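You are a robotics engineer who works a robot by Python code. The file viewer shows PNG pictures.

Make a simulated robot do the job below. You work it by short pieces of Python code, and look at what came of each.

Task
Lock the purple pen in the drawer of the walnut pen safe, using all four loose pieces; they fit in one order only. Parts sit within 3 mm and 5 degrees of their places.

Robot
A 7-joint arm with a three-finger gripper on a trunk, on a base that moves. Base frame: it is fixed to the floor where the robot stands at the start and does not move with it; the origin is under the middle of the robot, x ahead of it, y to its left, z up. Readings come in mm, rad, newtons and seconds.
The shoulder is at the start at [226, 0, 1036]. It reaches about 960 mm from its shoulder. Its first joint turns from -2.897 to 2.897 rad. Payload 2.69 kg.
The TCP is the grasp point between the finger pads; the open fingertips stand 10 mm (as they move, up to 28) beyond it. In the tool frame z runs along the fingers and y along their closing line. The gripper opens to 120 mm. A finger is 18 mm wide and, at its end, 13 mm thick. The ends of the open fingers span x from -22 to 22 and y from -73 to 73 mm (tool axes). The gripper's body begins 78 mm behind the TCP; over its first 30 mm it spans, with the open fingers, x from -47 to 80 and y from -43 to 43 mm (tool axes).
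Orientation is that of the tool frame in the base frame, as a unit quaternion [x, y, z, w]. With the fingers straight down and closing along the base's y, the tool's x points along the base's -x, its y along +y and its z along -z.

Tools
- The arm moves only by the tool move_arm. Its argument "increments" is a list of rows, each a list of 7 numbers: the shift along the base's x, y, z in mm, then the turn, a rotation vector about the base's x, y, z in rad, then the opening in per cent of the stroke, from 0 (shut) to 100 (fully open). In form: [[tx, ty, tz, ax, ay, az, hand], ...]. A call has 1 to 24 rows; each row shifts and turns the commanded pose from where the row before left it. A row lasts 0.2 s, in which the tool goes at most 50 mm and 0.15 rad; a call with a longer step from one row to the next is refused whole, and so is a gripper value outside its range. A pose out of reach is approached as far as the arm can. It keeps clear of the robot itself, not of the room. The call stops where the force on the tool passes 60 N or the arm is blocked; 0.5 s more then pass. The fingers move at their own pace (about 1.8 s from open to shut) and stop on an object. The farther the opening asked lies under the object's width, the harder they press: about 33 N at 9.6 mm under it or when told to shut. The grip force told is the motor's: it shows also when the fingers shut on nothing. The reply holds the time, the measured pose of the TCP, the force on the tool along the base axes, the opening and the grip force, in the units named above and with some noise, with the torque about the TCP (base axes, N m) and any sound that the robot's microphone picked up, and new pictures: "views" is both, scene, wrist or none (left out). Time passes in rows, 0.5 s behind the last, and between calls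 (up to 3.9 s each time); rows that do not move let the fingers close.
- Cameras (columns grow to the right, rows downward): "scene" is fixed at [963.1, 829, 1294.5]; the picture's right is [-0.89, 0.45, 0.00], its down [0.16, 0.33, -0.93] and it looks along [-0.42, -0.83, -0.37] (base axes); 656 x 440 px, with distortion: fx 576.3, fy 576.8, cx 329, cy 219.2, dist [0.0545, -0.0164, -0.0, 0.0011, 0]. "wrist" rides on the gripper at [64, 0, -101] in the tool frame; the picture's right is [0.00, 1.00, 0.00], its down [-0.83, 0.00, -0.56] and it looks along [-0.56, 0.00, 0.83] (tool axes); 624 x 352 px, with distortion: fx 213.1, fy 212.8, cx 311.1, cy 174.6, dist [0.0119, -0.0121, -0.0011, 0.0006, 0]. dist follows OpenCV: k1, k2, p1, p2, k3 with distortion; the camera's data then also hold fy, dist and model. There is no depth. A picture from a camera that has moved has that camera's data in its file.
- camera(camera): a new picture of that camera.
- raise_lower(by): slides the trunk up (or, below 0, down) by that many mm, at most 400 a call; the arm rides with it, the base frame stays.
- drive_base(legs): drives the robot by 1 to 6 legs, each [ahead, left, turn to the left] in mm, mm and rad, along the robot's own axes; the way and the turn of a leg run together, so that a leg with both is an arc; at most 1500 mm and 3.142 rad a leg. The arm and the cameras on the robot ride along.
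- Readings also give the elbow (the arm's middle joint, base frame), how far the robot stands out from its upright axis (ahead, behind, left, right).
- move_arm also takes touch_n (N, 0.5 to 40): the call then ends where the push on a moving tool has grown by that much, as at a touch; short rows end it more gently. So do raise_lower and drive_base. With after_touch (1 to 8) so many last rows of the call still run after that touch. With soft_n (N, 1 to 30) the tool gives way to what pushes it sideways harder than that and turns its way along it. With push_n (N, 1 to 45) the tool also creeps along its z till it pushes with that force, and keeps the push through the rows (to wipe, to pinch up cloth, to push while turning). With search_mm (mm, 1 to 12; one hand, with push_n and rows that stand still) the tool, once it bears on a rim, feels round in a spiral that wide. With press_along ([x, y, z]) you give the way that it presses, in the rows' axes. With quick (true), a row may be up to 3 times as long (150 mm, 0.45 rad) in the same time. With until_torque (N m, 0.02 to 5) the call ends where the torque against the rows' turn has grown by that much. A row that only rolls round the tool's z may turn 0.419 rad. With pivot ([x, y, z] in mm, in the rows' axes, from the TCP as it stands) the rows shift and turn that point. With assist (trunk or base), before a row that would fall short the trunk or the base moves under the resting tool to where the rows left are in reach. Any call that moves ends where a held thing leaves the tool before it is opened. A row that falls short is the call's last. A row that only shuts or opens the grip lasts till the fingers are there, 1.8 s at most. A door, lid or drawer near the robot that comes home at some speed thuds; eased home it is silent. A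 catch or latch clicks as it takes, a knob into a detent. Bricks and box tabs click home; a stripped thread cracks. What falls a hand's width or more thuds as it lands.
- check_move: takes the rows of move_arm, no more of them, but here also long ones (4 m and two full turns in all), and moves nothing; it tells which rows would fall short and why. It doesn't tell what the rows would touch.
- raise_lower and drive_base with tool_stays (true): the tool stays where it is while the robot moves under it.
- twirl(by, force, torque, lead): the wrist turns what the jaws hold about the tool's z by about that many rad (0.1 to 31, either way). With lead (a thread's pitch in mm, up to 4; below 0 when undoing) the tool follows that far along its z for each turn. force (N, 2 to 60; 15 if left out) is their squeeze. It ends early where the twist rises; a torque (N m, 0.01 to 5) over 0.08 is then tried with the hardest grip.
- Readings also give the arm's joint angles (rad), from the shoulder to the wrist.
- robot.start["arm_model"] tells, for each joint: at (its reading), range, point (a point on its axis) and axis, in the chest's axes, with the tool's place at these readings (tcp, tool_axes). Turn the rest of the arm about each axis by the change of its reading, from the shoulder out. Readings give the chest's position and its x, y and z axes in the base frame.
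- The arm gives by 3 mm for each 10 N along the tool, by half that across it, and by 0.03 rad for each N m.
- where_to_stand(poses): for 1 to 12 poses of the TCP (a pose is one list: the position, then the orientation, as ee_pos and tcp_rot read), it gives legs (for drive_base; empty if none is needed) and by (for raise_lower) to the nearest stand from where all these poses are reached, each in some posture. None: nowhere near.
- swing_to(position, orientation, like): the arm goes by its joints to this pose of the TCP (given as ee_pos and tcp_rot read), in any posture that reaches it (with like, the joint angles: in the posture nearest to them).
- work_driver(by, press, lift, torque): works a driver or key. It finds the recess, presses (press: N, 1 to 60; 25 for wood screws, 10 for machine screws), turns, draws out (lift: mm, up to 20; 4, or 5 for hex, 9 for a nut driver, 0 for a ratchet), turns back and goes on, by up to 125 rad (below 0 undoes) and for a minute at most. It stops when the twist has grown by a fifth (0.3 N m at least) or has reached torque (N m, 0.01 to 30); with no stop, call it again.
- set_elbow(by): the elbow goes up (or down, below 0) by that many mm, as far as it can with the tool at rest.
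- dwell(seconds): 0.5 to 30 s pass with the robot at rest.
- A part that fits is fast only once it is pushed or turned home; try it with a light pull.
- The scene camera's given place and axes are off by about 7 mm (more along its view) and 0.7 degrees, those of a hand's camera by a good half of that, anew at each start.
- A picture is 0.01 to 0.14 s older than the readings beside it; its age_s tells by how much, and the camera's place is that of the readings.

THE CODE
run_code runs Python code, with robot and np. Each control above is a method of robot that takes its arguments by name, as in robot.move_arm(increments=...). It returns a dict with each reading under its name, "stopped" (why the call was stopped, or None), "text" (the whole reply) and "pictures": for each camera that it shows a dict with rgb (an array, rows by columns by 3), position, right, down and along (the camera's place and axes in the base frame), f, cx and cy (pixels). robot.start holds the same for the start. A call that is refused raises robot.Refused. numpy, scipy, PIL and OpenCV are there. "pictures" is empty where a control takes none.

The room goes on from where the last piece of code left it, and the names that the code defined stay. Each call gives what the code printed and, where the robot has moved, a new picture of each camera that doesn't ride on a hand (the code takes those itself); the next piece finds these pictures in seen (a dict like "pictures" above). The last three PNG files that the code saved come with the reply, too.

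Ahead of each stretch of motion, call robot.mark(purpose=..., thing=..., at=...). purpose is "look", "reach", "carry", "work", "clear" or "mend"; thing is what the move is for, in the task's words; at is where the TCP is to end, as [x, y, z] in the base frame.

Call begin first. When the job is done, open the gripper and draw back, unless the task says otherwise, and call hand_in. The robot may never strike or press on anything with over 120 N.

Request:
begin()

```text
The code runs in /workdir/runs/start0.
clock: 0.0
ee_pos: [476.5, -191.4, 1134.5]
tcp_rot: [0.0, 1.0, 0.0, 0.0]
ft_force: [-0.5, -0.4, -0.5]
moment: [-0.02, 0.01, 0.02]
width: 119.9
finger_force: 0.0
joint angles: [-0.559, 2.063, 0.885, 1.96, 0.81, 1.916, 1.424]
elbow: [499.2, 136.6, 1224.6]
trunk travel left (down, up): [-613.0, 0.0]
robot x, y, heading: [-0.1, -1.4, -0.002]
stands out: [571.0, 306.0, 306.0, 306.0]
chest position: [126.4, -0.2, 1035.9]
chest axes: [[1.0, 0.0, 0.0], [0.0, 1.0, 0.0], [0.0, 0.0, 1.0]]
at 0 s; pictures: scene
```

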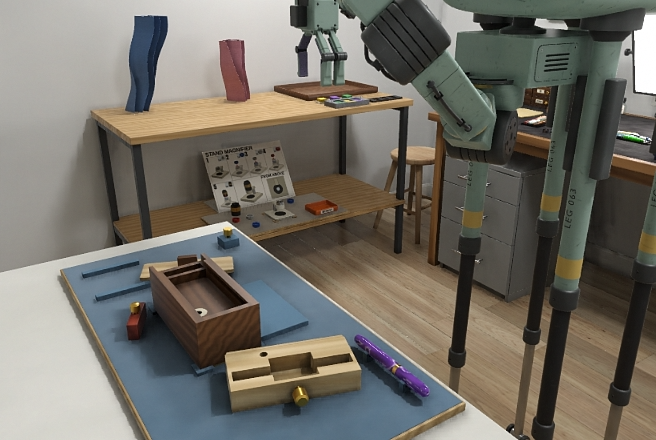

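```python
from PIL import Image
import cv2
print(robot.start.keys())
print(robot.start['text'])
print(robot.start['arm_model'])
s=robot.camera(camera='scene'); w=robot.camera(camera='wrist')
for k,v in s['pictures']['scene'].items():
    if k!='rgb': print(k,v)
for k,v in w['pictures']['wrist'].items():
    if k!='rgb': print(k,v)
S0=s['pictures']['scene'];W0=w['pictures']['wrist']
im=Image.fromarray(S0['rgb']); im.crop((40,200,480,440)).resize((1760,960),Image.BICUBIC).save('s.png')
Image.fromarray(W0['rgb']).resize((1560,880),Image.BICUBIC).save('w.png')
```

```text
dict_keys(['stopped', 'text', 'clock', 'ee_pos', 'tcp_rot', 'ft_force', 'moment', 'width', 'finger_force', 'joint angles', 'elbow', 'trunk travel left (down, up)', 'robot x, y, heading', 'stands out', 'chest position', 'chest axes', 'pictures', 'arm_model'])
clock: 0.0
ee_pos: [476.5, -191.4, 1134.5]
tcp_rot: [0.0, 1.0, 0.0, 0.0]
ft_force: [-0.5, -0.4, -0.5]
moment: [-0.02, 0.01, 0.02]
width: 119.9
finger_force: 0.0
joint angles: [-0.559, 2.063, 0.885, 1.96, 0.81, 1.916, 1.424]
elbow: [499.2, 136.6, 1224.6]
trunk travel left (down, up): [-613.0, 0.0]
robot x, y, heading: [-0.1, -1.4, -0.002]
stands out: [571.0, 306.0, 306.0, 306.0]
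chest position: [126.4, -0.2, 1035.9]
chest axes: [[1.0, 0.0, 0.0], [0.0, 1.0, 0.0], [0.0, 0.0, 1.0]]
{'at': [-0.55938, 2.06263, 0.88453, 1.95913, 0.81036, 1.9155, 1.42401], 'range': [[-2.86234, 2.86234], [-1.15192, 2.16421], [-2.56563, 2.56563], [0.03491, 2.56563], [-2.86234, 2.86234], [-2.00713, 2.00713], [-3.00197, 3.00197]], 'point': [[100.0, 0.0, 100.0], [100.0, 0.0, 0.0], [180.7, 50.5, 51.0], [374.5, 139.6, 189.7], [385.1, 36.8, 251.6], [351.4, -191.1, 334.3], [351.4, -191.1, 264.3]], 'axis': [[0.0, 0.0, -1.0], [0.5306, -0.8476, 0.0], [0.7471, 0.4677, 0.4723], [0.6459, -0.3432, -0.6819], [-0.1377, -0.931, 0.3381], [0.9892, -0.1463, 0.0], [0.0, -0.0001, -1.0]], 'slides': [False, False, False, False, False, False, False], 'tcp': [351.4, -191.2, 98.9], 'tool_axes': [[-1.0, 0.0001, 0.0], [0.0001, 1.0, -0.0001], [0.0, -0.0001, -1.0]]}
position [ 963.1  829.  1294.5]
right [-0.8948  0.4464  0.    ]
down [ 0.1643  0.3294 -0.9298]
along [-0.4151 -0.832  -0.3681]
f 576.3
cx 329.0
cy 219.2
fy 576.8
dist [ 0.0545 -0.0164 -0.      0.0011  0.    ]
model radial
age_s 0.019
position [ 413.7 -191.3 1237.4]
right [-0.0035  1.      0.0015]
down [0.8316 0.0021 0.5553]
along [ 0.5553  0.0031 -0.8317]
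f 213.1
cx 311.1
cy 174.6
fy 212.8
dist [ 0.0119 -0.0121 -0.0011  0.0006  0.    ]
model radial
age_s 0.041
at 0 s; pictures: s.png, w.png
```

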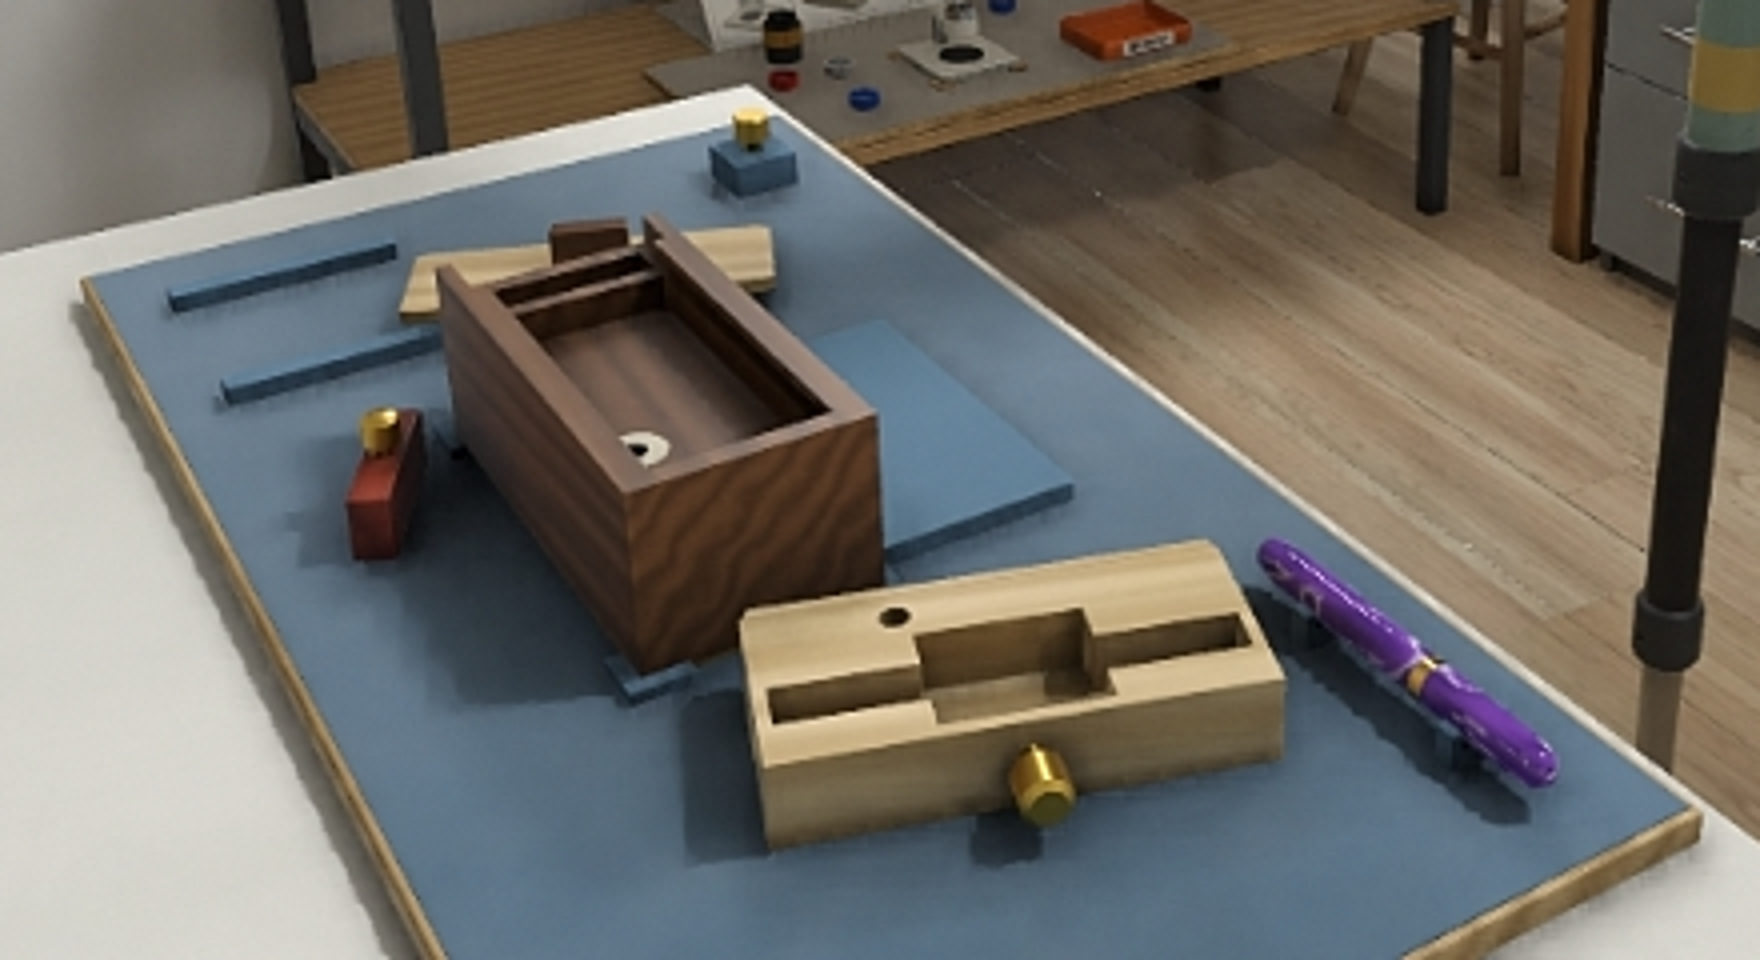

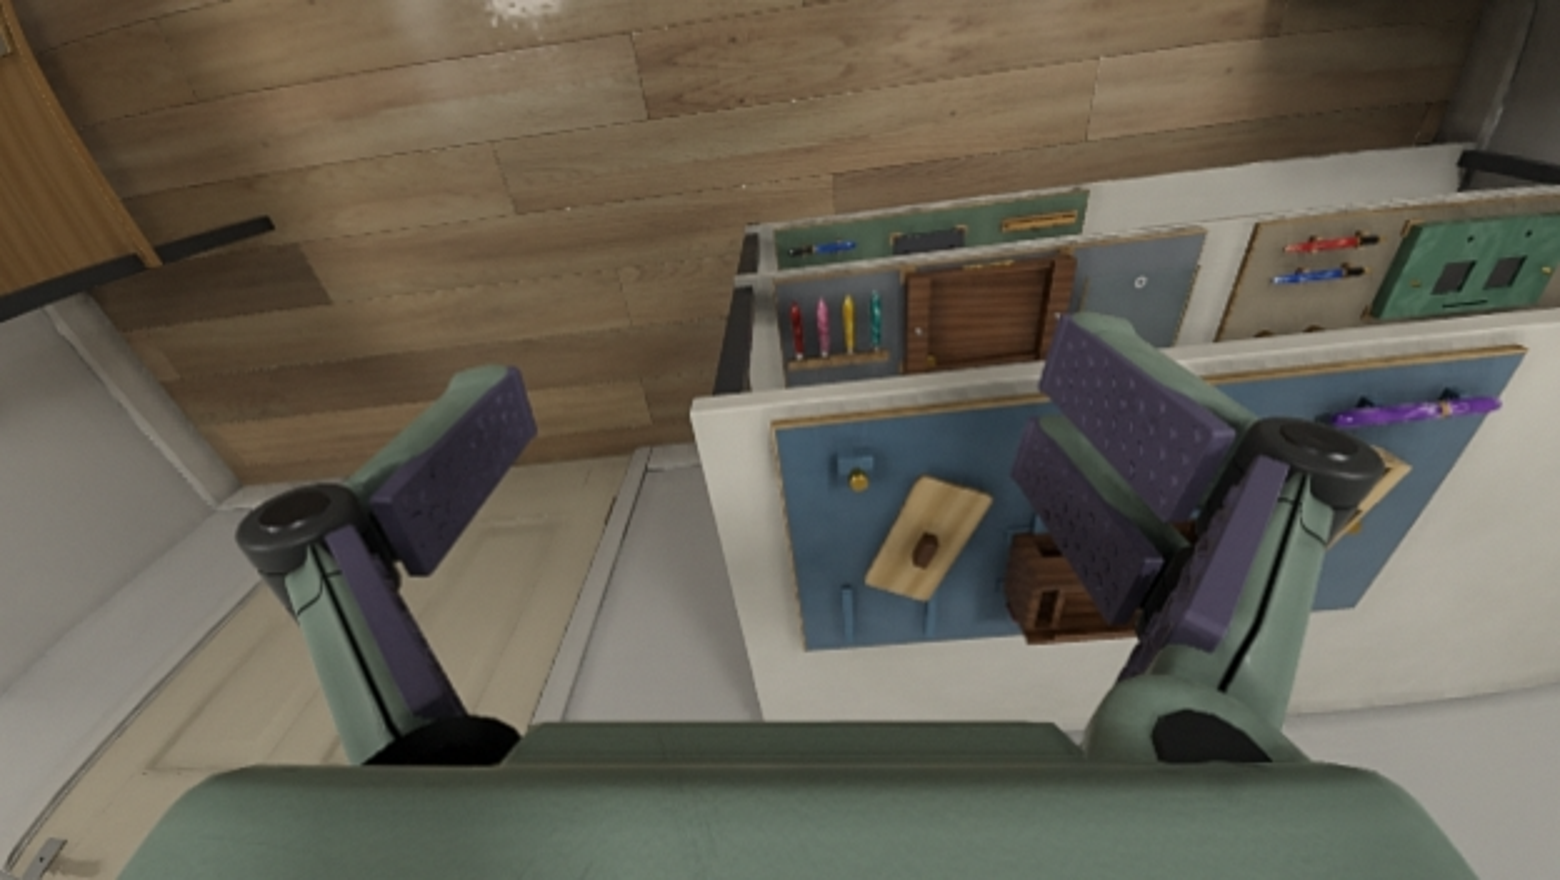

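```python
from scipy.spatial.transform import Rotation as Rot
def KD(P):
    return np.array([[P['f'],0,P['cx']],[0,P.get('fy',P['f']),P['cy']],[0,0,1.]]),np.array(P['dist'],float)
def RC(P): return np.array([P['right'],P['down'],P['along']],float)
def ray(P,u,v):
    K,D=KD(P); n=cv2.undistortPoints(np.array([[[u,v]]],float),K,D)[0,0]
    d=RC(P).T@np.array([n[0],n[1],1]); return np.array(P['position'],float),d/np.linalg.norm(d)
def onz(P,u,v,z):
    o,d=ray(P,u,v); return o+d*(z-o[2])/d[2]
def proj(P,X):
    K,D=KD(P); X=np.atleast_2d(np.array(X,float)); c=(X-np.array(P['position']))@RC(P).T
    return cv2.projectPoints(c,np.zeros(3),np.zeros(3),K,D)[0][:,0]
def tri(obs):
    A=np.zeros((3,3));b=np.zeros(3);rs=[ray(*o) for o in obs]
    for o,d in rs:
        M=np.eye(3)-np.outer(d,d);A+=M;b+=M@o
    X=np.linalg.solve(A,b)
    return X.round(1),[round(float(np.linalg.norm(np.cross(X-o,d))),1) for o,d in rs]
def sc(x,y): return (40+(x+.5)/4-.5,200+(y+.5)/4-.5)
def wc(x,y): return ((x+.5)/2.5-.5,(y+.5)/2.5-.5)
for n,a,b in [('matNR',(775,118),(775,425)),('matFR',(85,280),(806,650)),('matNL',(1698,810),(1524,349)),('tabNR',(748,86),(692,403)),('pin',(750,118),(858,482)),('penL',(1545,770),(1498,404)),('lid',(770,228),(922,478)),('safe',(443,268),(1029,643))]:
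    print(n,tri([(S0,*sc(*a)),(W0,*wc(*b))]))
def crop(P,box,s,name,grid=True):
    im=Image.fromarray(P['rgb']).crop(box); im=im.resize((im.width*s,im.height*s),Image.BICUBIC)
    a=np.array(im)
    if grid:
        for u in range((box[0]//10+1)*10,box[2],10):
            x=int((u-box[0]+.5)*s); cv2.line(a,(x,0),(x,8),(0,255,0),1); cv2.putText(a,str(u),(x-12,22),0,.4,(0,255,0),1)
        for v in range((box[1]//10+1)*10,box[3],10):
            y=int((v-box[1]+.5)*s); cv2.line(a,(0,y),(8,y),(0,255,0),1); cv2.putText(a,str(v),(10,y+4),0,.4,(0,255,0),1)
    Image.fromarray(a).save(name); return a
def avg(cam,n=8):
    L=[robot.camera(camera=cam)['pictures'][cam] for i in range(n)]
    P=dict(L[-1]); P['rgb']=np.mean([l['rgb'].astype(float) for l in L],0).round().astype(np.uint8)
    for k in ['position','right','down','along']: P[k]=np.mean([l[k] for l in L],0)
    return P
S0=avg('scene'); W0=avg('wrist')
crop(S0,(120,215,280,385),8,'s1.png');crop(S0,(210,320,440,425),7,'s2.png');crop(W0,(300,150,480,270),8,'w1.png')
print(robot.camera(camera='wrist')['text'])
```

```text
matNR (array([ 659.9, -194.4,  855.5]), [3.5, 3.5])
matFR (array([ 973.4, -156.9,  854.8]), [1.6, 1.6])
matNL (array([583.3, 410.6, 852.5]), [2.3, 2.3])
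tabNR (array([ 649.2, -267.2,  842.8]), [6.7, 6.7])
pin (array([ 693.6, -124.2,  888.7]), [2.0, 2.0])
penL (array([625.1, 395.2, 870.4]), [0.9, 0.9])
lid (array([707.1, -62.2, 863.3]), [0.2, 0.2])
safe (array([858.2,  48. , 925.5]), [1.3, 1.3])
taken
at 0 s; pictures: s1.png, s2.png, w1.png
```

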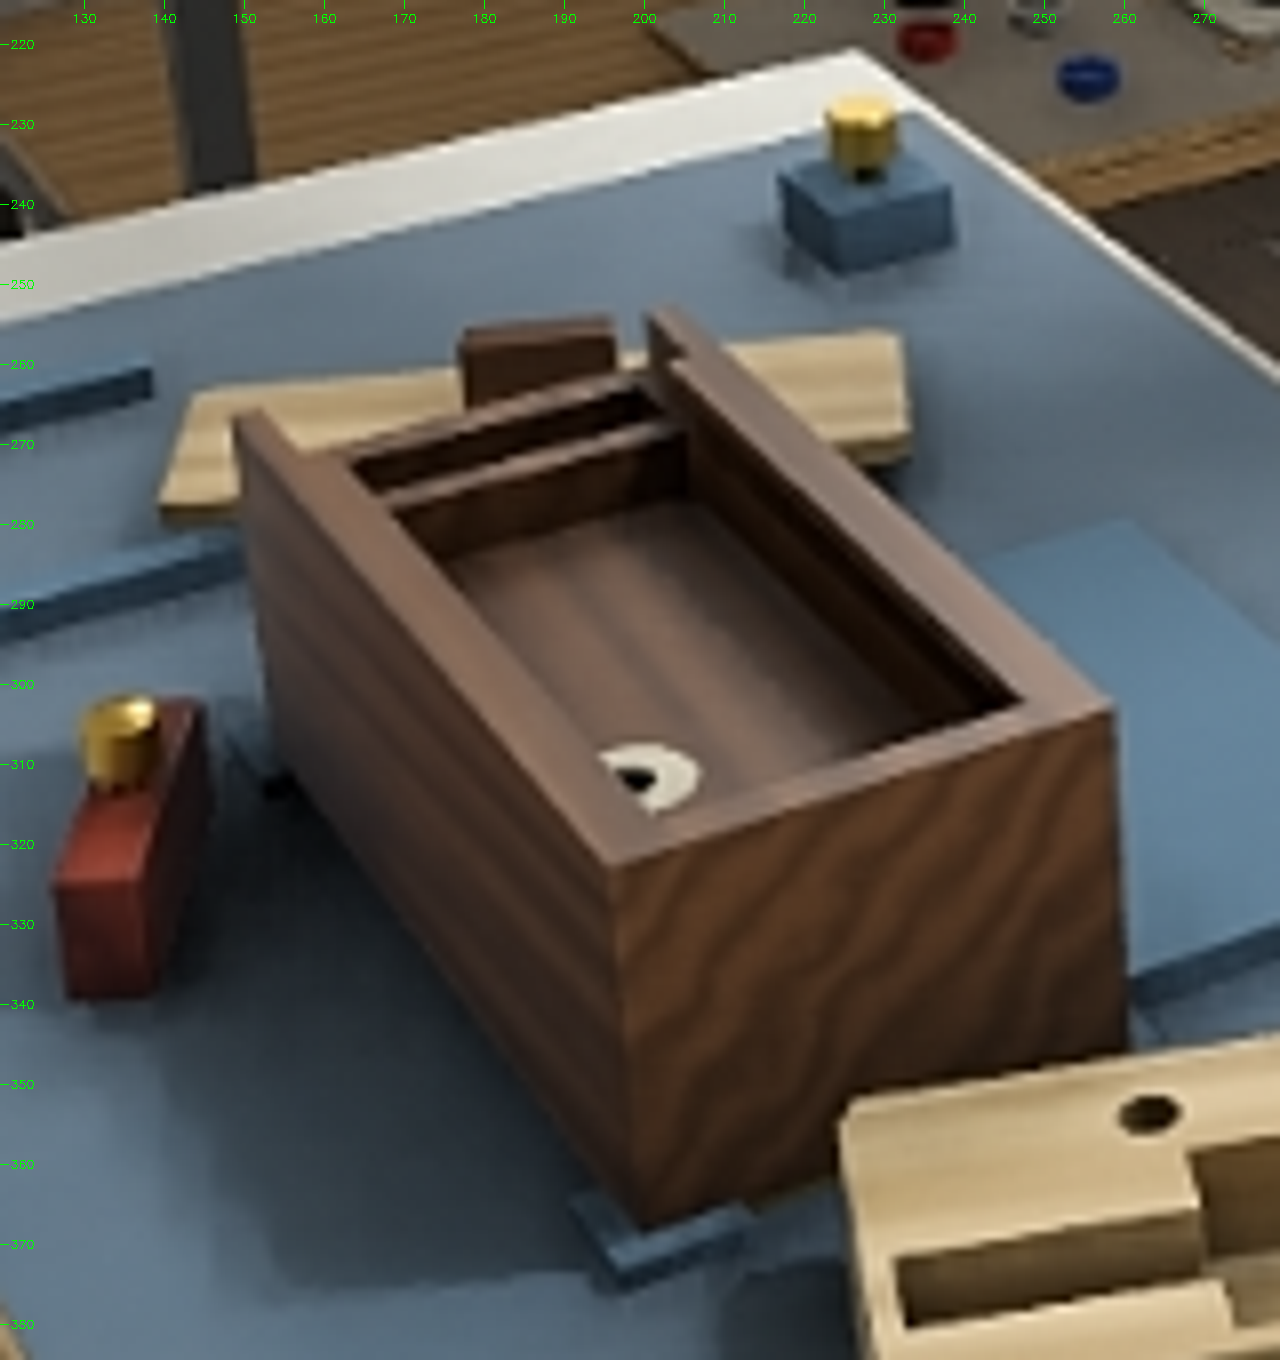

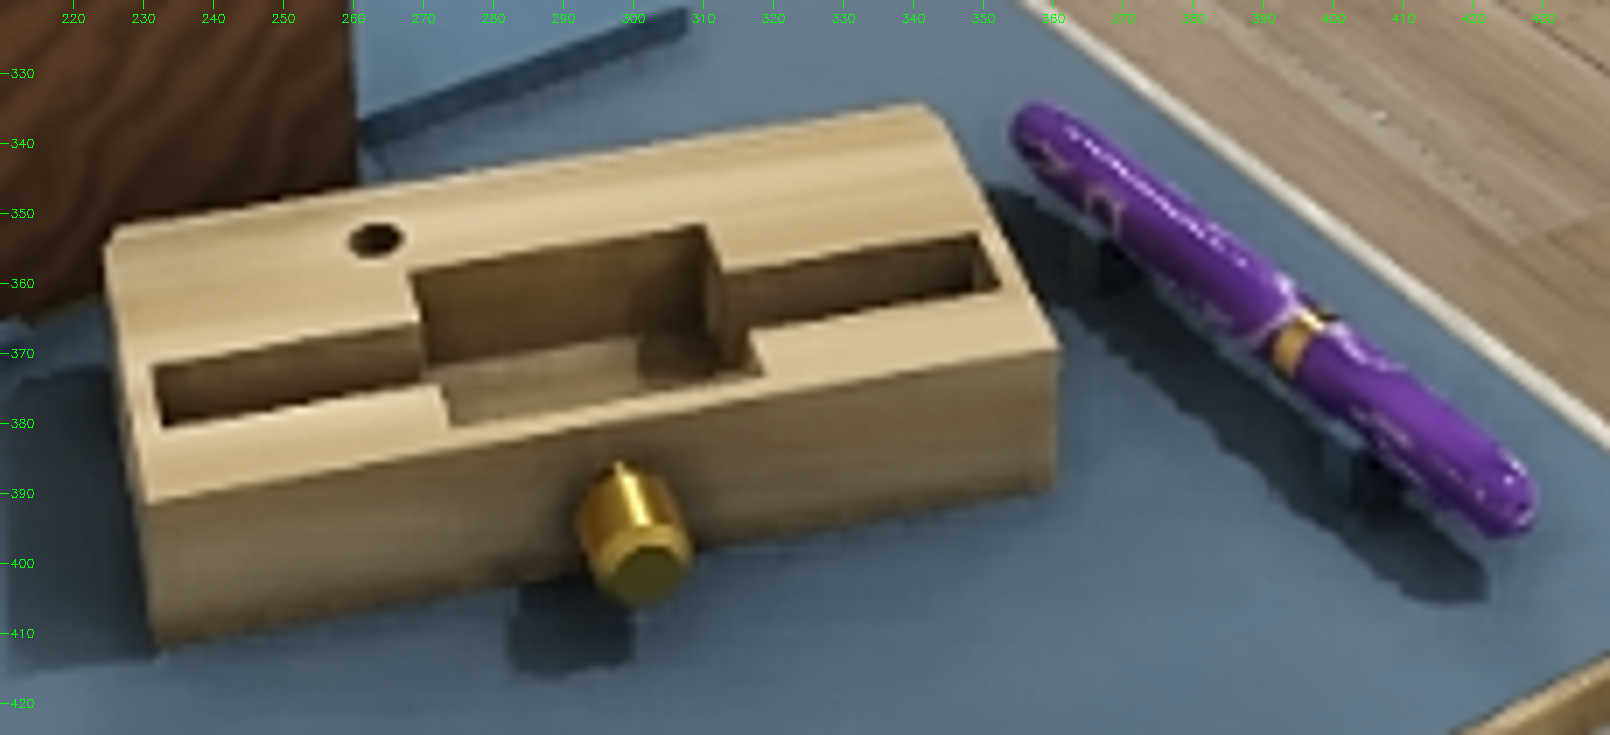

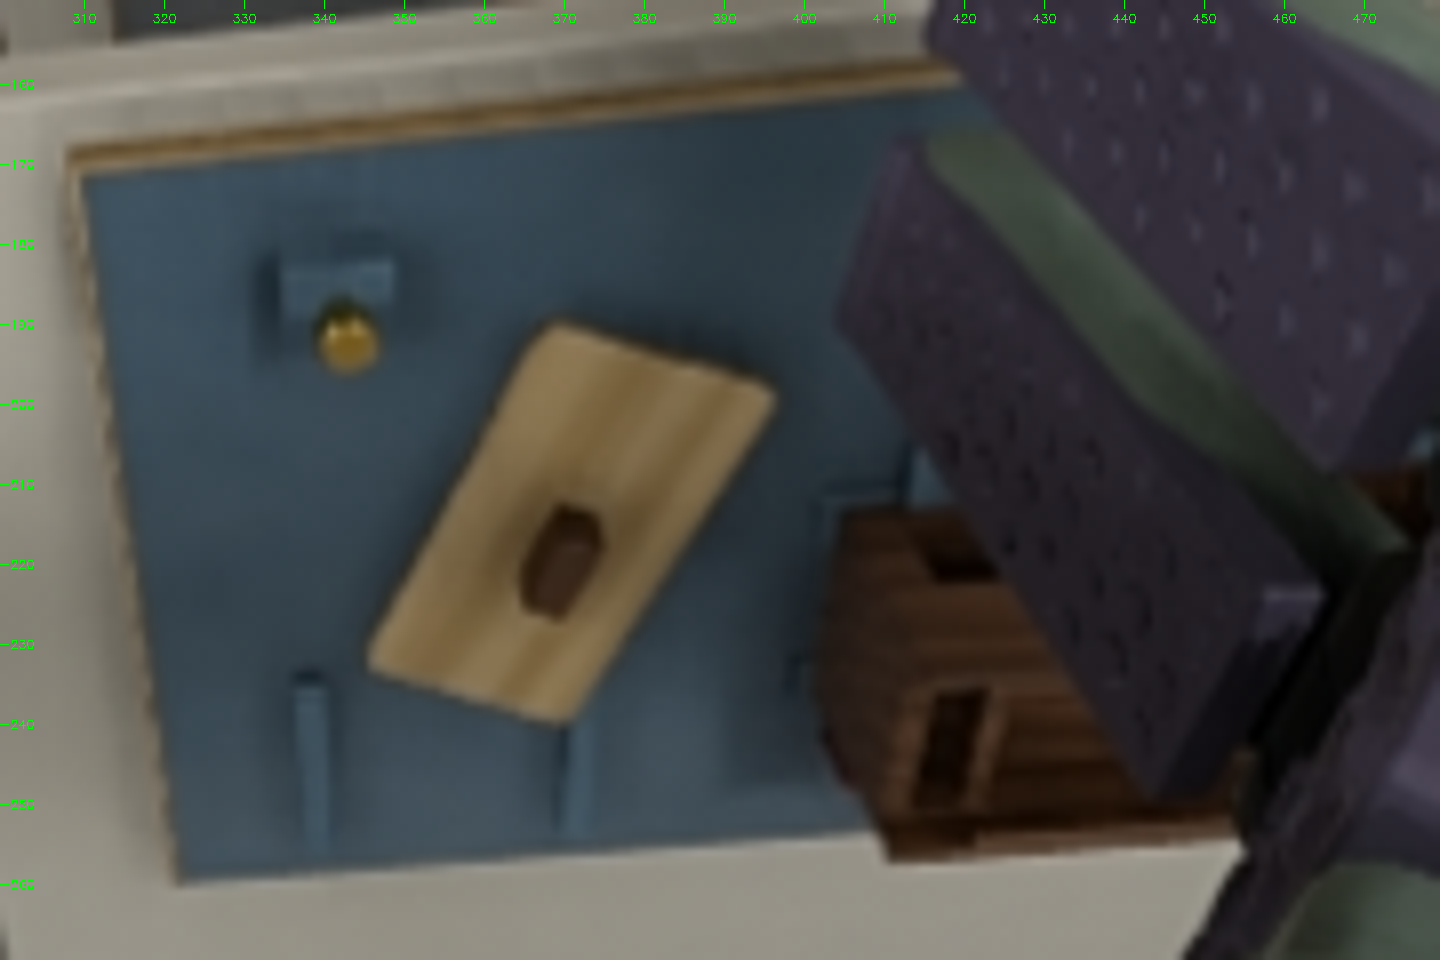

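```python
np.set_printoptions(precision=1,suppress=True)
def cc(box,s): return lambda x,y:(box[0]+(x+.5)/s-.5,box[1]+(y+.5)/s-.5)
c1=cc((120,215),8);c2=cc((210,320),7);c3=cc((300,150),8)
def vert(P,bot,top,z):
    B=onz(P,*bot,z);o,d=ray(P,*top); t=((B-o)[:2]@d[:2])/(d[:2]@d[:2]); return B,o+t*d
Z=853
print('drawer',vert(S0,c2(157,648),c2(148,503),Z),vert(S0,c2(1055,485),c2(1059,346),Z))
print('safe',vert(S0,c1(635,1240),c1(612,865),Z))
print('key',vert(S0,c1(68,997),c1(55,880),Z),vert(S0,c1(152,997),c1(143,880),Z))
print('pinblock',vert(S0,c1(838,274),c1(833,212),Z))
print('apron',vert(S0,c2(687,32),c2(687,8),Z))
for n,p in dict(a=(148,503),b=(1059,346),c=(930,102),d=(104,235),hole=(376,239),s1=(152,366),s2=(162,428),s3=(1000,288),s4=(980,232),p1=(408,271),p2=(706,224),p3=(764,374),p4=(448,428)).items(): print(n,onz(S0,*c2(*p),881))
for n,p in dict(a=(612,865),b=(1113,704),c=(672,306),d=(235,415)).items(): print(n,onz(S0,*c1(*p),925))
print('pen',onz(S0,*c2(1020,118),870),onz(S0,*c2(1525,520),870))
print('knob',onz(S0,*c2(645,572),867))
for p in [(555,320),(778,390),(565,725),(365,665)]: print('lid',onz(W0,*c3(*p),863))
for p in [(55,880),(143,880),(203,702)]: print('key',onz(S0,*c1(*p),877))
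```

```text
drawer (array([825.6, 309.1, 853. ]), array([825.4, 309.1, 881.1])) (array([676.8, 338.4, 853. ]), array([676.6, 338.5, 881.1]))
safe (array([838.7, 215.2, 853. ]), array([837. , 215.5, 920.3]))
key (array([906.8, 104.9, 853. ]), array([906.2, 104.9, 875.8])) (array([894.2, 111.4, 853. ]), array([893.1, 111.5, 875.7]))
pinblock (array([ 703.6, -122.6,  853. ]), array([ 703.7, -122.6,  868.6]))
apron (array([673.5, 180.6, 853. ]), array([673.4, 180.6, 858.6]))
a [825.4 309.1 881. ]
b [676.5 338.3 881. ]
c [661.6 263.6 881. ]
d [810.4 235.8 881. ]
hole [768.4 258.4 881. ]
s1 [814.2 275.5 881. ]
s2 [817.7 292.  881. ]
s3 [677.6 319.7 881. ]
s4 [672.9 303.8 881. ]
p1 [766.7 269.7 881. ]
p2 [714.9 280.2 881. ]
p3 [724.1 323.2 881. ]
p4 [776.2 312.9 881. ]
a [838.6 223.3 925. ]
b [755.4 211.9 925. ]
c [778.3  32.7 925. ]
d [860.4  43.2 925. ]
pen [640.9 260.9 870. ] [624.1 398.3 870. ]
knob [755.  343.5 867. ]
lid [703.3 -61.7 863. ]
lid [728.4   5.7 863. ]
lid [873.3 -32.2 863. ]
lid [ 844.1 -101.3  863. ]
key [906.4 107.  877. ]
key [893.3 113.7 877. ]
key [873.8  57.3 877. ]
at 0 s; pictures: none, as the robot has not moved
```

```python
from scipy.spatial.transform import Slerp
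R0=Rot.from_quat([0,1,0,0])
def RY(yaw): return Rot.from_euler('z',yaw,degrees=True)*R0
st=dict(p=np.array(robot.start['ee_pos'],float),R=R0,w=120.,last=robot.start)
def plan(p0,Ra,w0,wps,v=40,om=0.13,ease=True,nmin=1,blend=0):
    # wps: list of (pos,Rot or None,width or None)
    P=[np.array(p0,float)];Rs=[Ra];W=[w0]
    for p,R,w in wps:
        P.append(np.array(p,float));Rs.append(R if R is not None else Rs[-1]);W.append(w if w is not None else W[-1])
    T=[0]
    for i in range(1,len(P)):
        T.append(T[-1]+max(np.linalg.norm(P[i]-P[i-1])/v,(Rs[i]*Rs[i-1].inv()).magnitude()/om,1e-3))
    T=np.array(T);L=T[-1]
    n=max(int(np.ceil(L+(1.5 if ease else 0))),nmin)
    wt=np.ones(n)
    if ease and n>=3:
        wt[0]=.45;wt[-1]=.35
        if n>=5: wt[-2]=.75
    s=np.cumsum(wt)/wt.sum()*L; s[-1]=L
    sl=Slerp(T,Rot.concatenate(Rs));P=np.array(P)
    rows=[];pp=P[0];Rp=Ra
    for t in s:
        p=np.array([np.interp(t,T,P[:,k]) for k in range(3)]);R=sl(min(t,L));w=np.interp(t,T,W)
        rows.append([*map(float,p-pp),*map(float,(R*Rp.inv()).as_rotvec()),float(np.clip(w/1.2,0,100))]);pp=p;Rp=R
    return rows,P[-1],Rs[-1],W[-1]
def show(r):
    R=Rot.from_quat(r['tcp_rot']);e=(R*R0.inv()).as_euler('xyz',degrees=True)
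    print('t',r['clock'],'pos',r['ee_pos'],'eul',np.round(e,2).tolist(),'F',r['ft_force'],'M',r['moment'],'w',r['width'],'ff',r['finger_force'],'stop',r['stopped'],'q',r['joint angles'])
    known=('clock','ee_pos','tcp_rot','ft_force','moment','width','finger_force','joint angles','elbow','trunk travel','robot x','stands out','chest')
    ex=[l for l in r['text'].split('\n') if not l.startswith(known)]
    if ex: print('   |',' | '.join(ex))
def run(rows,p,R,w,**kw):
    for i in range(0,len(rows),24):
        r=robot.move_arm(increments=rows[i:i+24],**kw)
        if r['stopped']: break
    st['last']=r;show(r)
    if r['stopped'] or 'soft_n' in kw or 'push_n' in kw: st.update(p=np.array(r['ee_pos'],float),R=Rot.from_quat(r['tcp_rot']),w=w)
    else: st.update(p=p,R=R,w=w)
    return r
def go(wps,v=40,om=.13,ease=True,nmin=1,hold=0,**kw):
    rows,p,R,w=plan(st['p'],st['R'],st['w'],wps,v,om,ease,nmin)
    rows+=[[0,0,0,0,0,0,rows[-1][6]]]*hold
    return run(rows,p,R,w,**kw)
def grip(w,n=1):
    return run([[0,0,0,0,0,0,w/1.2]]*n,st['p'],st['R'],w)
def chk(wps):
    rows=[];p=st['p'];R=st['R']
    for q,Rq in wps:
        q=np.array(q,float);rows.append([*map(float,q-p),*map(float,(Rq*R.inv()).as_rotvec()),50]);p=q;R=Rq
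    print(robot.check_move(increments=rows)['text'])
print('B');chk([((640,60,1040),RY(25)),((632,330,980),RY(97)),((632,330,890),RY(97)),((632,330,940),RY(97)),((745,297,940),RY(169)),((745,297,880),RY(169)),((745,297,990),RY(169)),((690,110,990),RY(277)),((690,110,885),RY(277)),((620,100,900),RY(277)),((730,115,900),RY(277))])
print('A');chk([((640,60,1040),RY(-25)),((632,330,980),RY(-83)),((632,330,890),RY(-83)),((632,330,940),RY(-83)),((745,297,940),RY(-11)),((745,297,880),RY(-11)),((745,297,990),RY(-11)),((690,110,990),RY(97)),((690,110,885),RY(97))])
crop(S0,(270,0,380,100),9,'s1.png')
```

```text
B
every row is in reach
A
would fall short: row 2, 3, 4, 5, 6, 7 (row 2: joint 6, 7 at its end (1 is at the shoulder); short by 220.0 mm and 0.803 rad; another posture of the arm reaches the last pose; with assist the robot looks for a place from which the rows are in reach)
at 0 s; pictures: scene, s1.png
```

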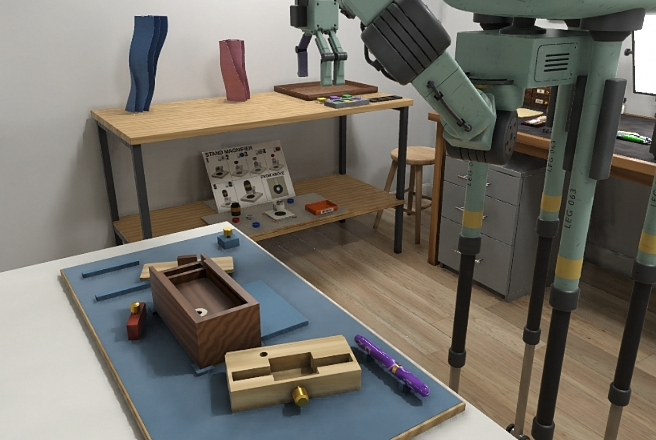

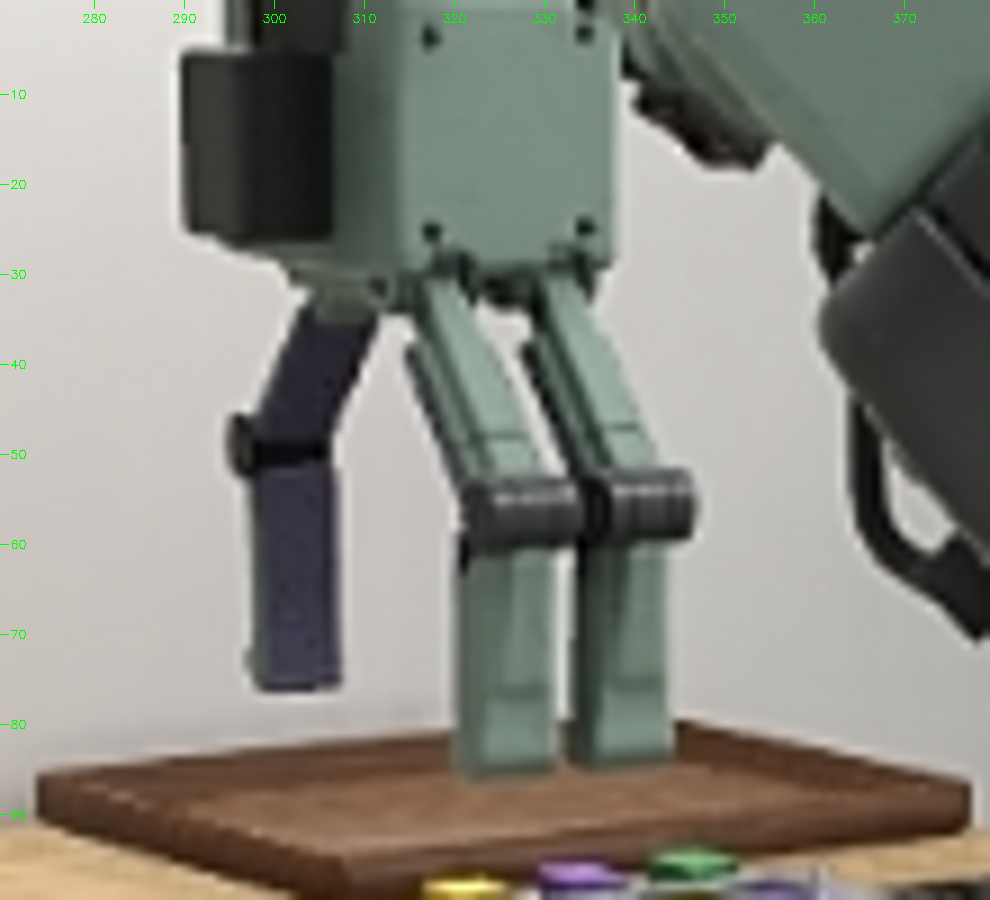

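```python
robot.mark(purpose='reach',thing='purple pen',at=[632,330,892])
r=go([((620,70,1030),RY(30),120)])
W1=avg('wrist');S1=avg('scene');r1=r
Image.fromarray(W1['rgb']).resize((1872,1056),Image.BICUBIC).save('w.png')
```

```text
t 2.5 pos [618.8, 73.3, 1030.6] eul [0.31, 0.27, 30.02] F [0.1, -0.6, 0.4] M [-0.01, 0.02, -0.01] w 119.9 ff 0.0 stop None q [-1.246, 1.906, 1.159, 1.951, 1.093, 1.806, 1.785]
   | joints allow a turn about the tool's z of: [1.222, -0.698]
at 3 s; pictures: scene, w.png
```

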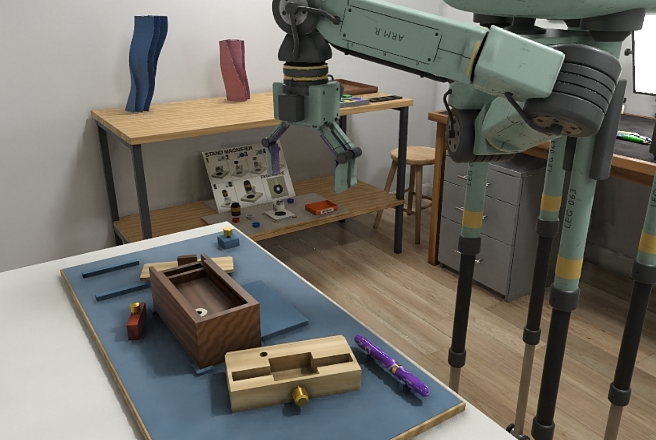

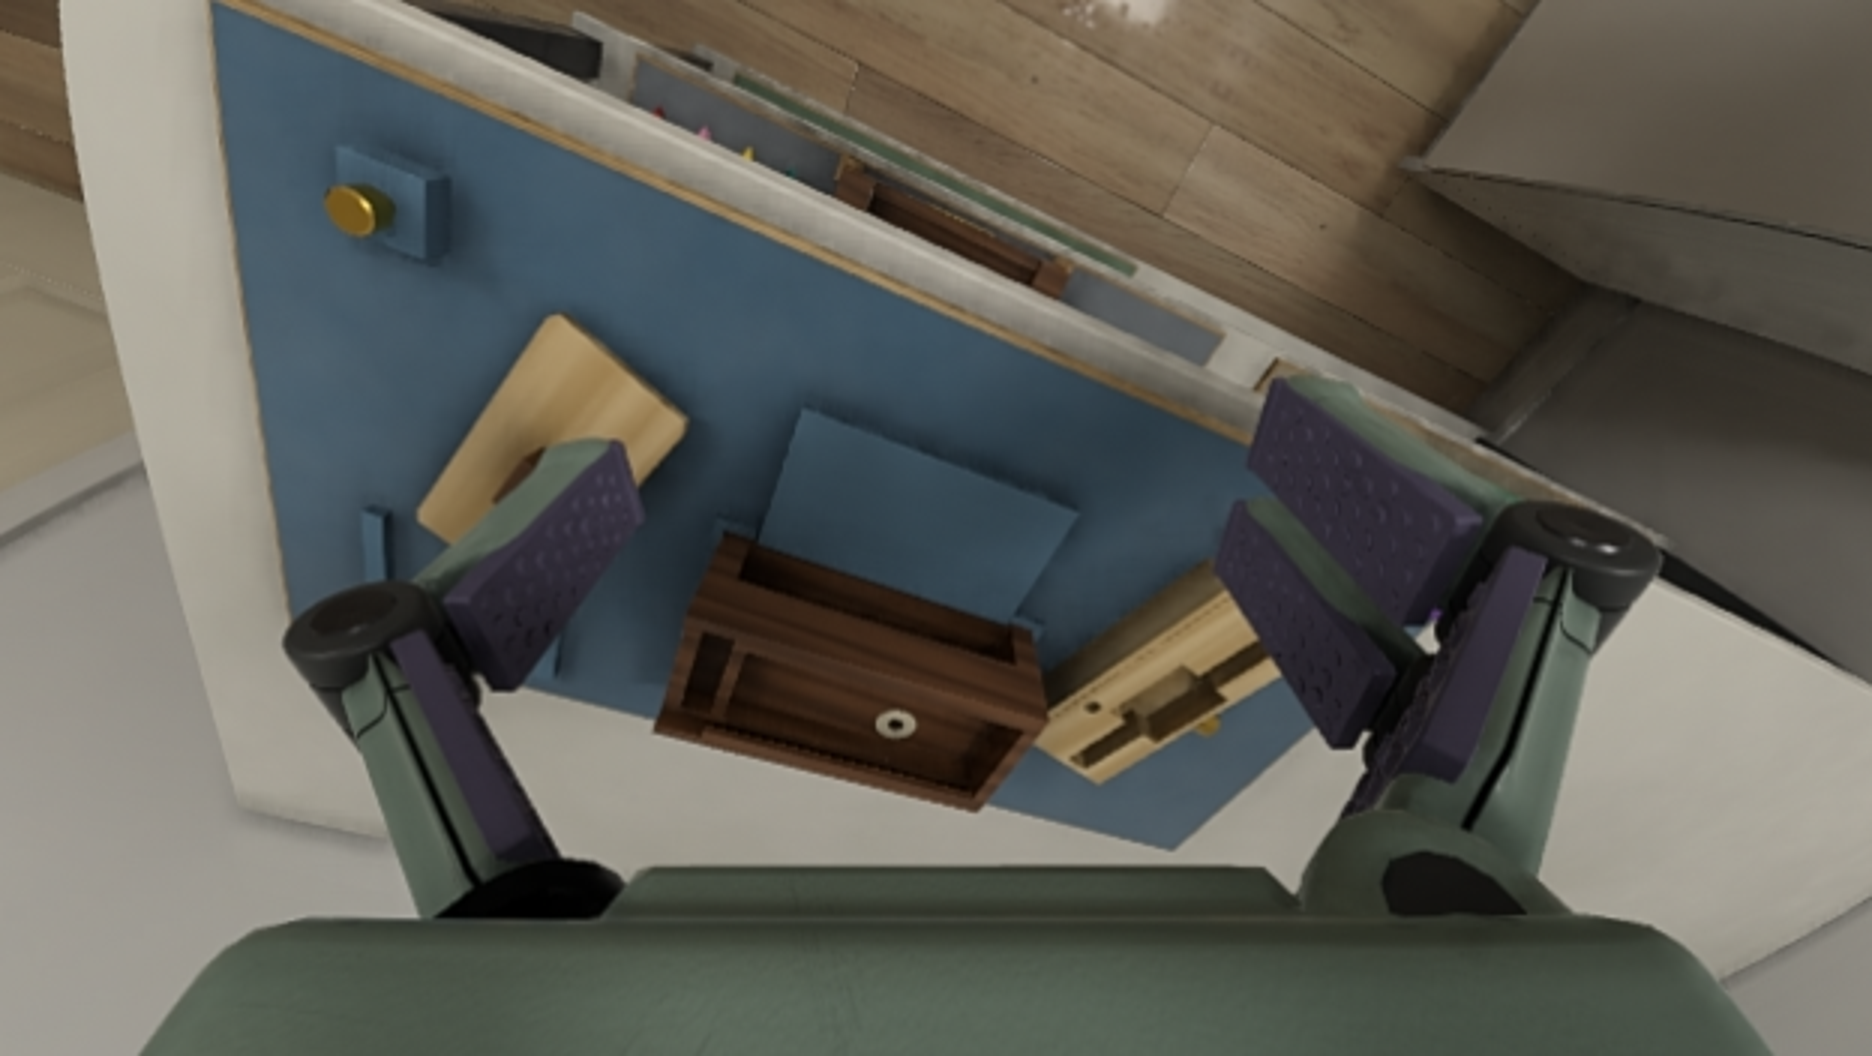

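```python
print(r1['text'])
def crop(P,box,s,name,grid=True,gam=1.0,pts=None,lines=None):
    im=Image.fromarray(P['rgb']).crop(box); im=im.resize((im.width*s,im.height*s),Image.BICUBIC)
    a=(255*(np.array(im)/255.)**gam).astype(np.uint8).copy()
    f=lambda u,v:(int(round(((u-box[0]+.5)*s-.5)*16)),int(round(((v-box[1]+.5)*s-.5)*16)))
    if lines is not None:
        for A,B in lines:
            uv=proj(P,np.linspace(A,B,8))
            if np.abs(uv).max()>3000: continue
            for i in range(7): cv2.line(a,f(*uv[i]),f(*uv[i+1]),(0,255,0),1,cv2.LINE_AA,4)
    if pts is not None:
        for u,v in proj(P,pts): cv2.circle(a,f(u,v),48,(255,0,0),1,cv2.LINE_AA,4)
    if name: Image.fromarray(a).save(name)
    return a
crop(W1,(205,125,375,280),8,'w1.png',gam=.6)
crop(W1,(330,170,450,280),9,'w2.png',gam=.8)
crop(S1,(250,60,380,210),7,'s1.png')
print(W1['position'],W1['along'])
chk([((632,330,980),RY(97)),((632,330,890),RY(97)),((632,330,940),RY(97)),((745,297,940),RY(169)),((745,297,880),RY(169)),((745,297,990),RY(169)),((690,110,990),RY(277)),((690,110,885),RY(277)),((620,100,900),RY(277)),((730,115,900),RY(277))])
```

```text
clock: 2.5
ee_pos: [618.8, 73.3, 1030.6]
tcp_rot: [-0.259, 0.966, 0.002, -0.003]
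ft_force: [0.1, -0.6, 0.4]
moment: [-0.01, 0.02, -0.01]
width: 119.9
finger_force: 0.0
joint angles: [-1.246, 1.906, 1.159, 1.951, 1.093, 1.806, 1.785]
elbow: [365.3, 307.6, 1170.0]
joints allow a turn about the tool's z of: [1.222, -0.698]
trunk travel left (down, up): [-613.0, 0.0]
robot x, y, heading: [-0.1, -1.4, -0.002]
stands out: [671.0, 306.0, 380.0, 306.0]
chest position: [126.3, -0.3, 1035.8]
chest axes: [[1.0, 0.0, 0.0001], [0.0, 1.0, 0.0001], [-0.0001, -0.0001, 1.0]]
[ 563.1   40.  1132.2] [ 0.5  0.3 -0.8]
every row is in reach
at 3 s; pictures: scene, w1.png, w2.png, s1.png
```

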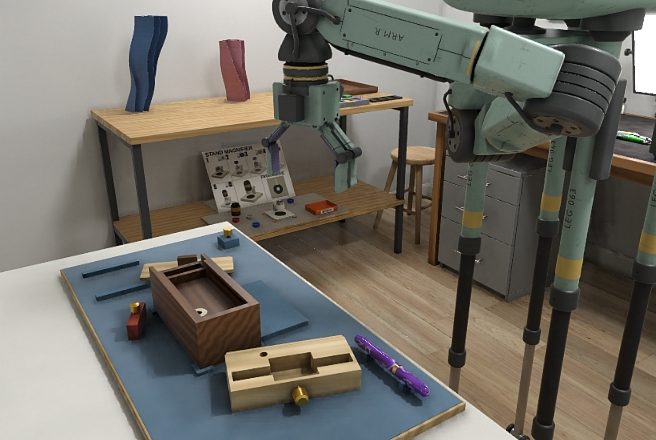

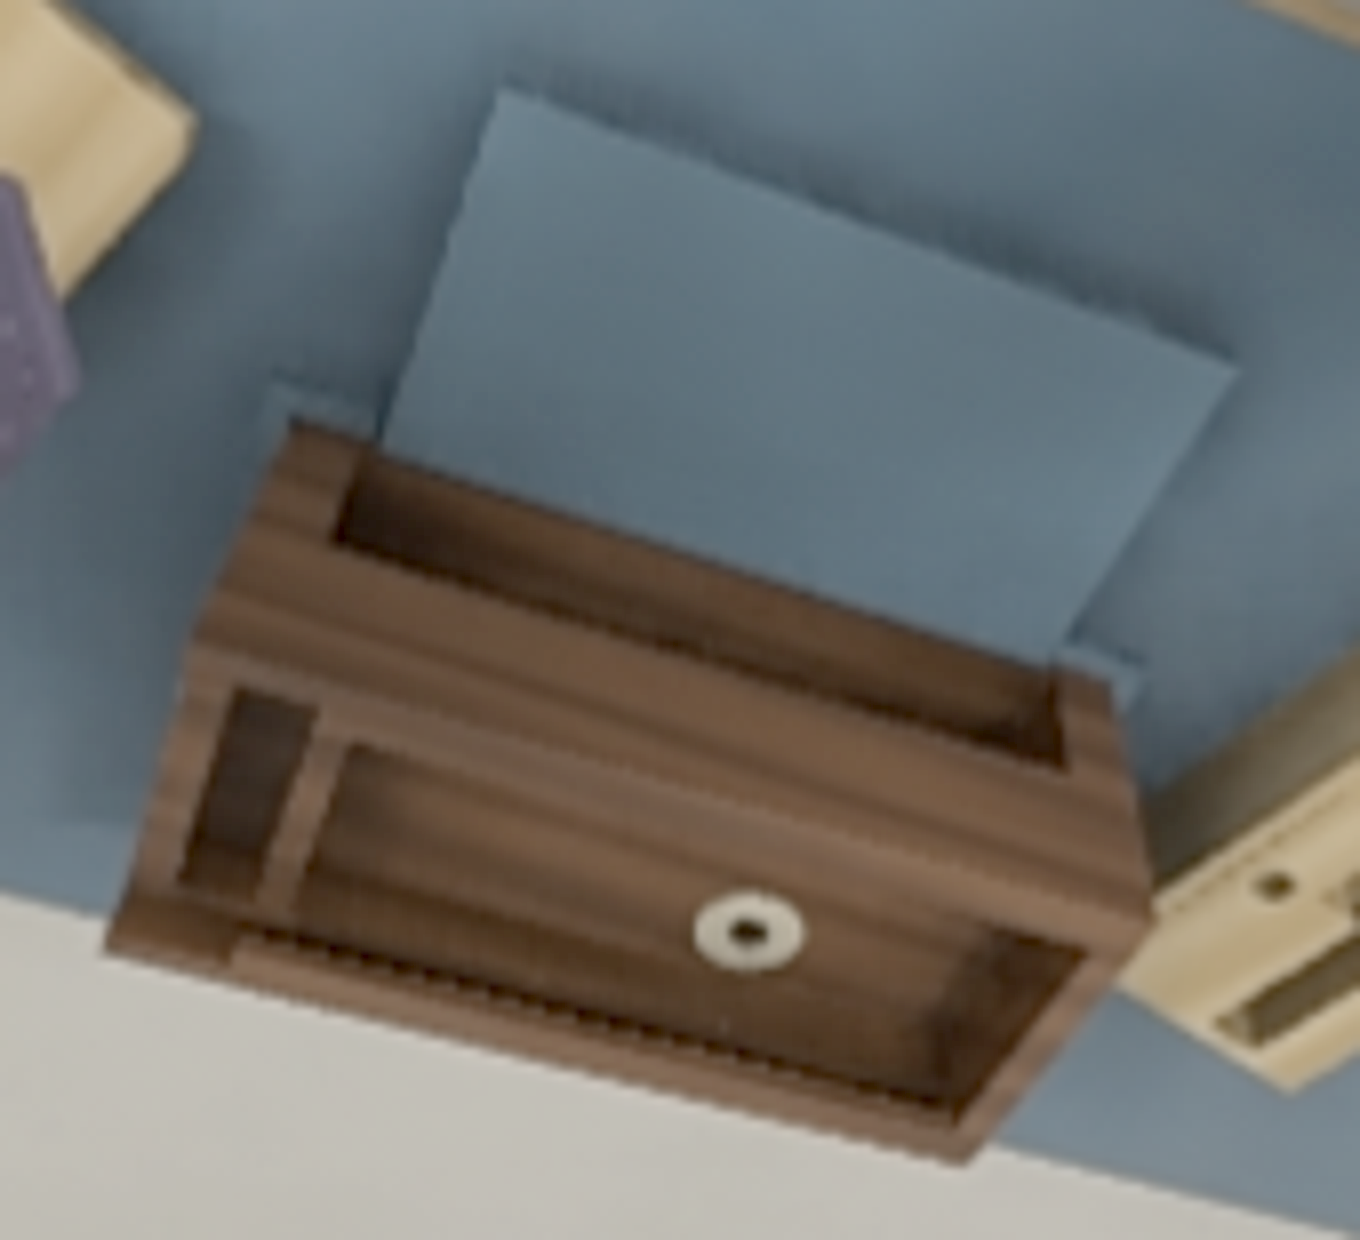

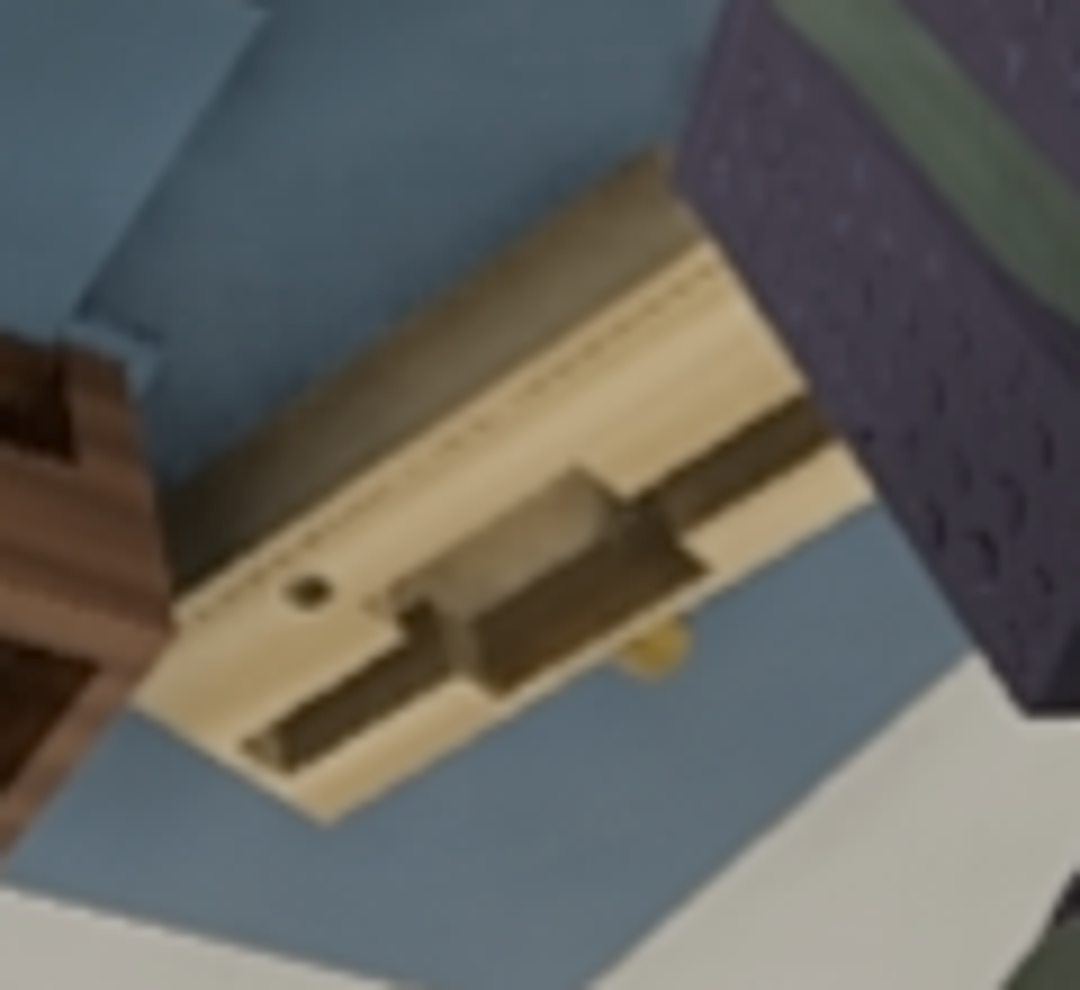

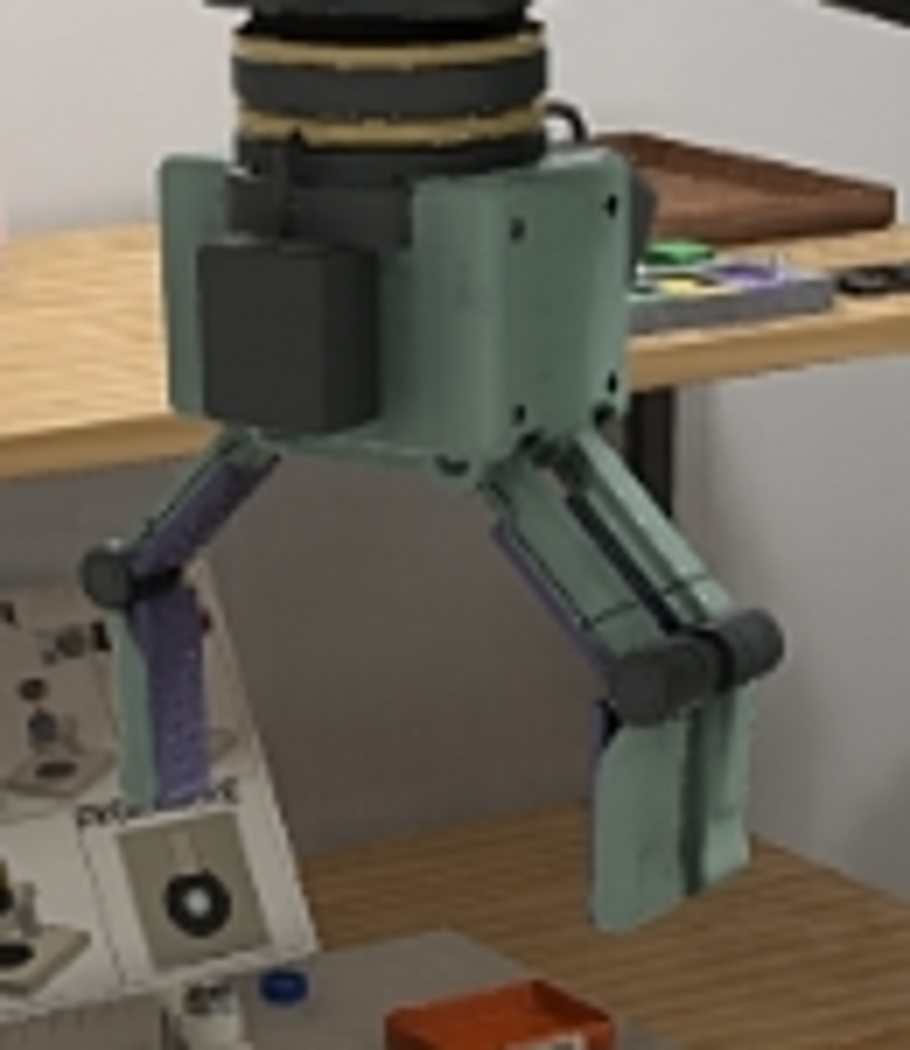

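```python
r=go([((632,328,945),RY(97),32)],hold=1)
W2=avg('wrist');S2=avg('scene');r2=r
Image.fromarray(W2['rgb']).resize((1872,1056),Image.BICUBIC).save('w.png')
crop(S2,(310,170,470,410),5,'s1.png');
```

```text
t 5.2 pos [633.7, 327.0, 945.2] eul [0.02, 0.32, 97.29] F [0.2, 0.3, -1.3] M [0.01, 0.01, 0.02] w 31.6 ff 0.1 stop None q [-1.529, 1.827, 1.436, 1.637, 1.3, 1.682, 1.304]
   | joints allow a turn about the tool's z of: [1.745, -1.571]
at 5 s; pictures: scene, w.png, s1.png
```

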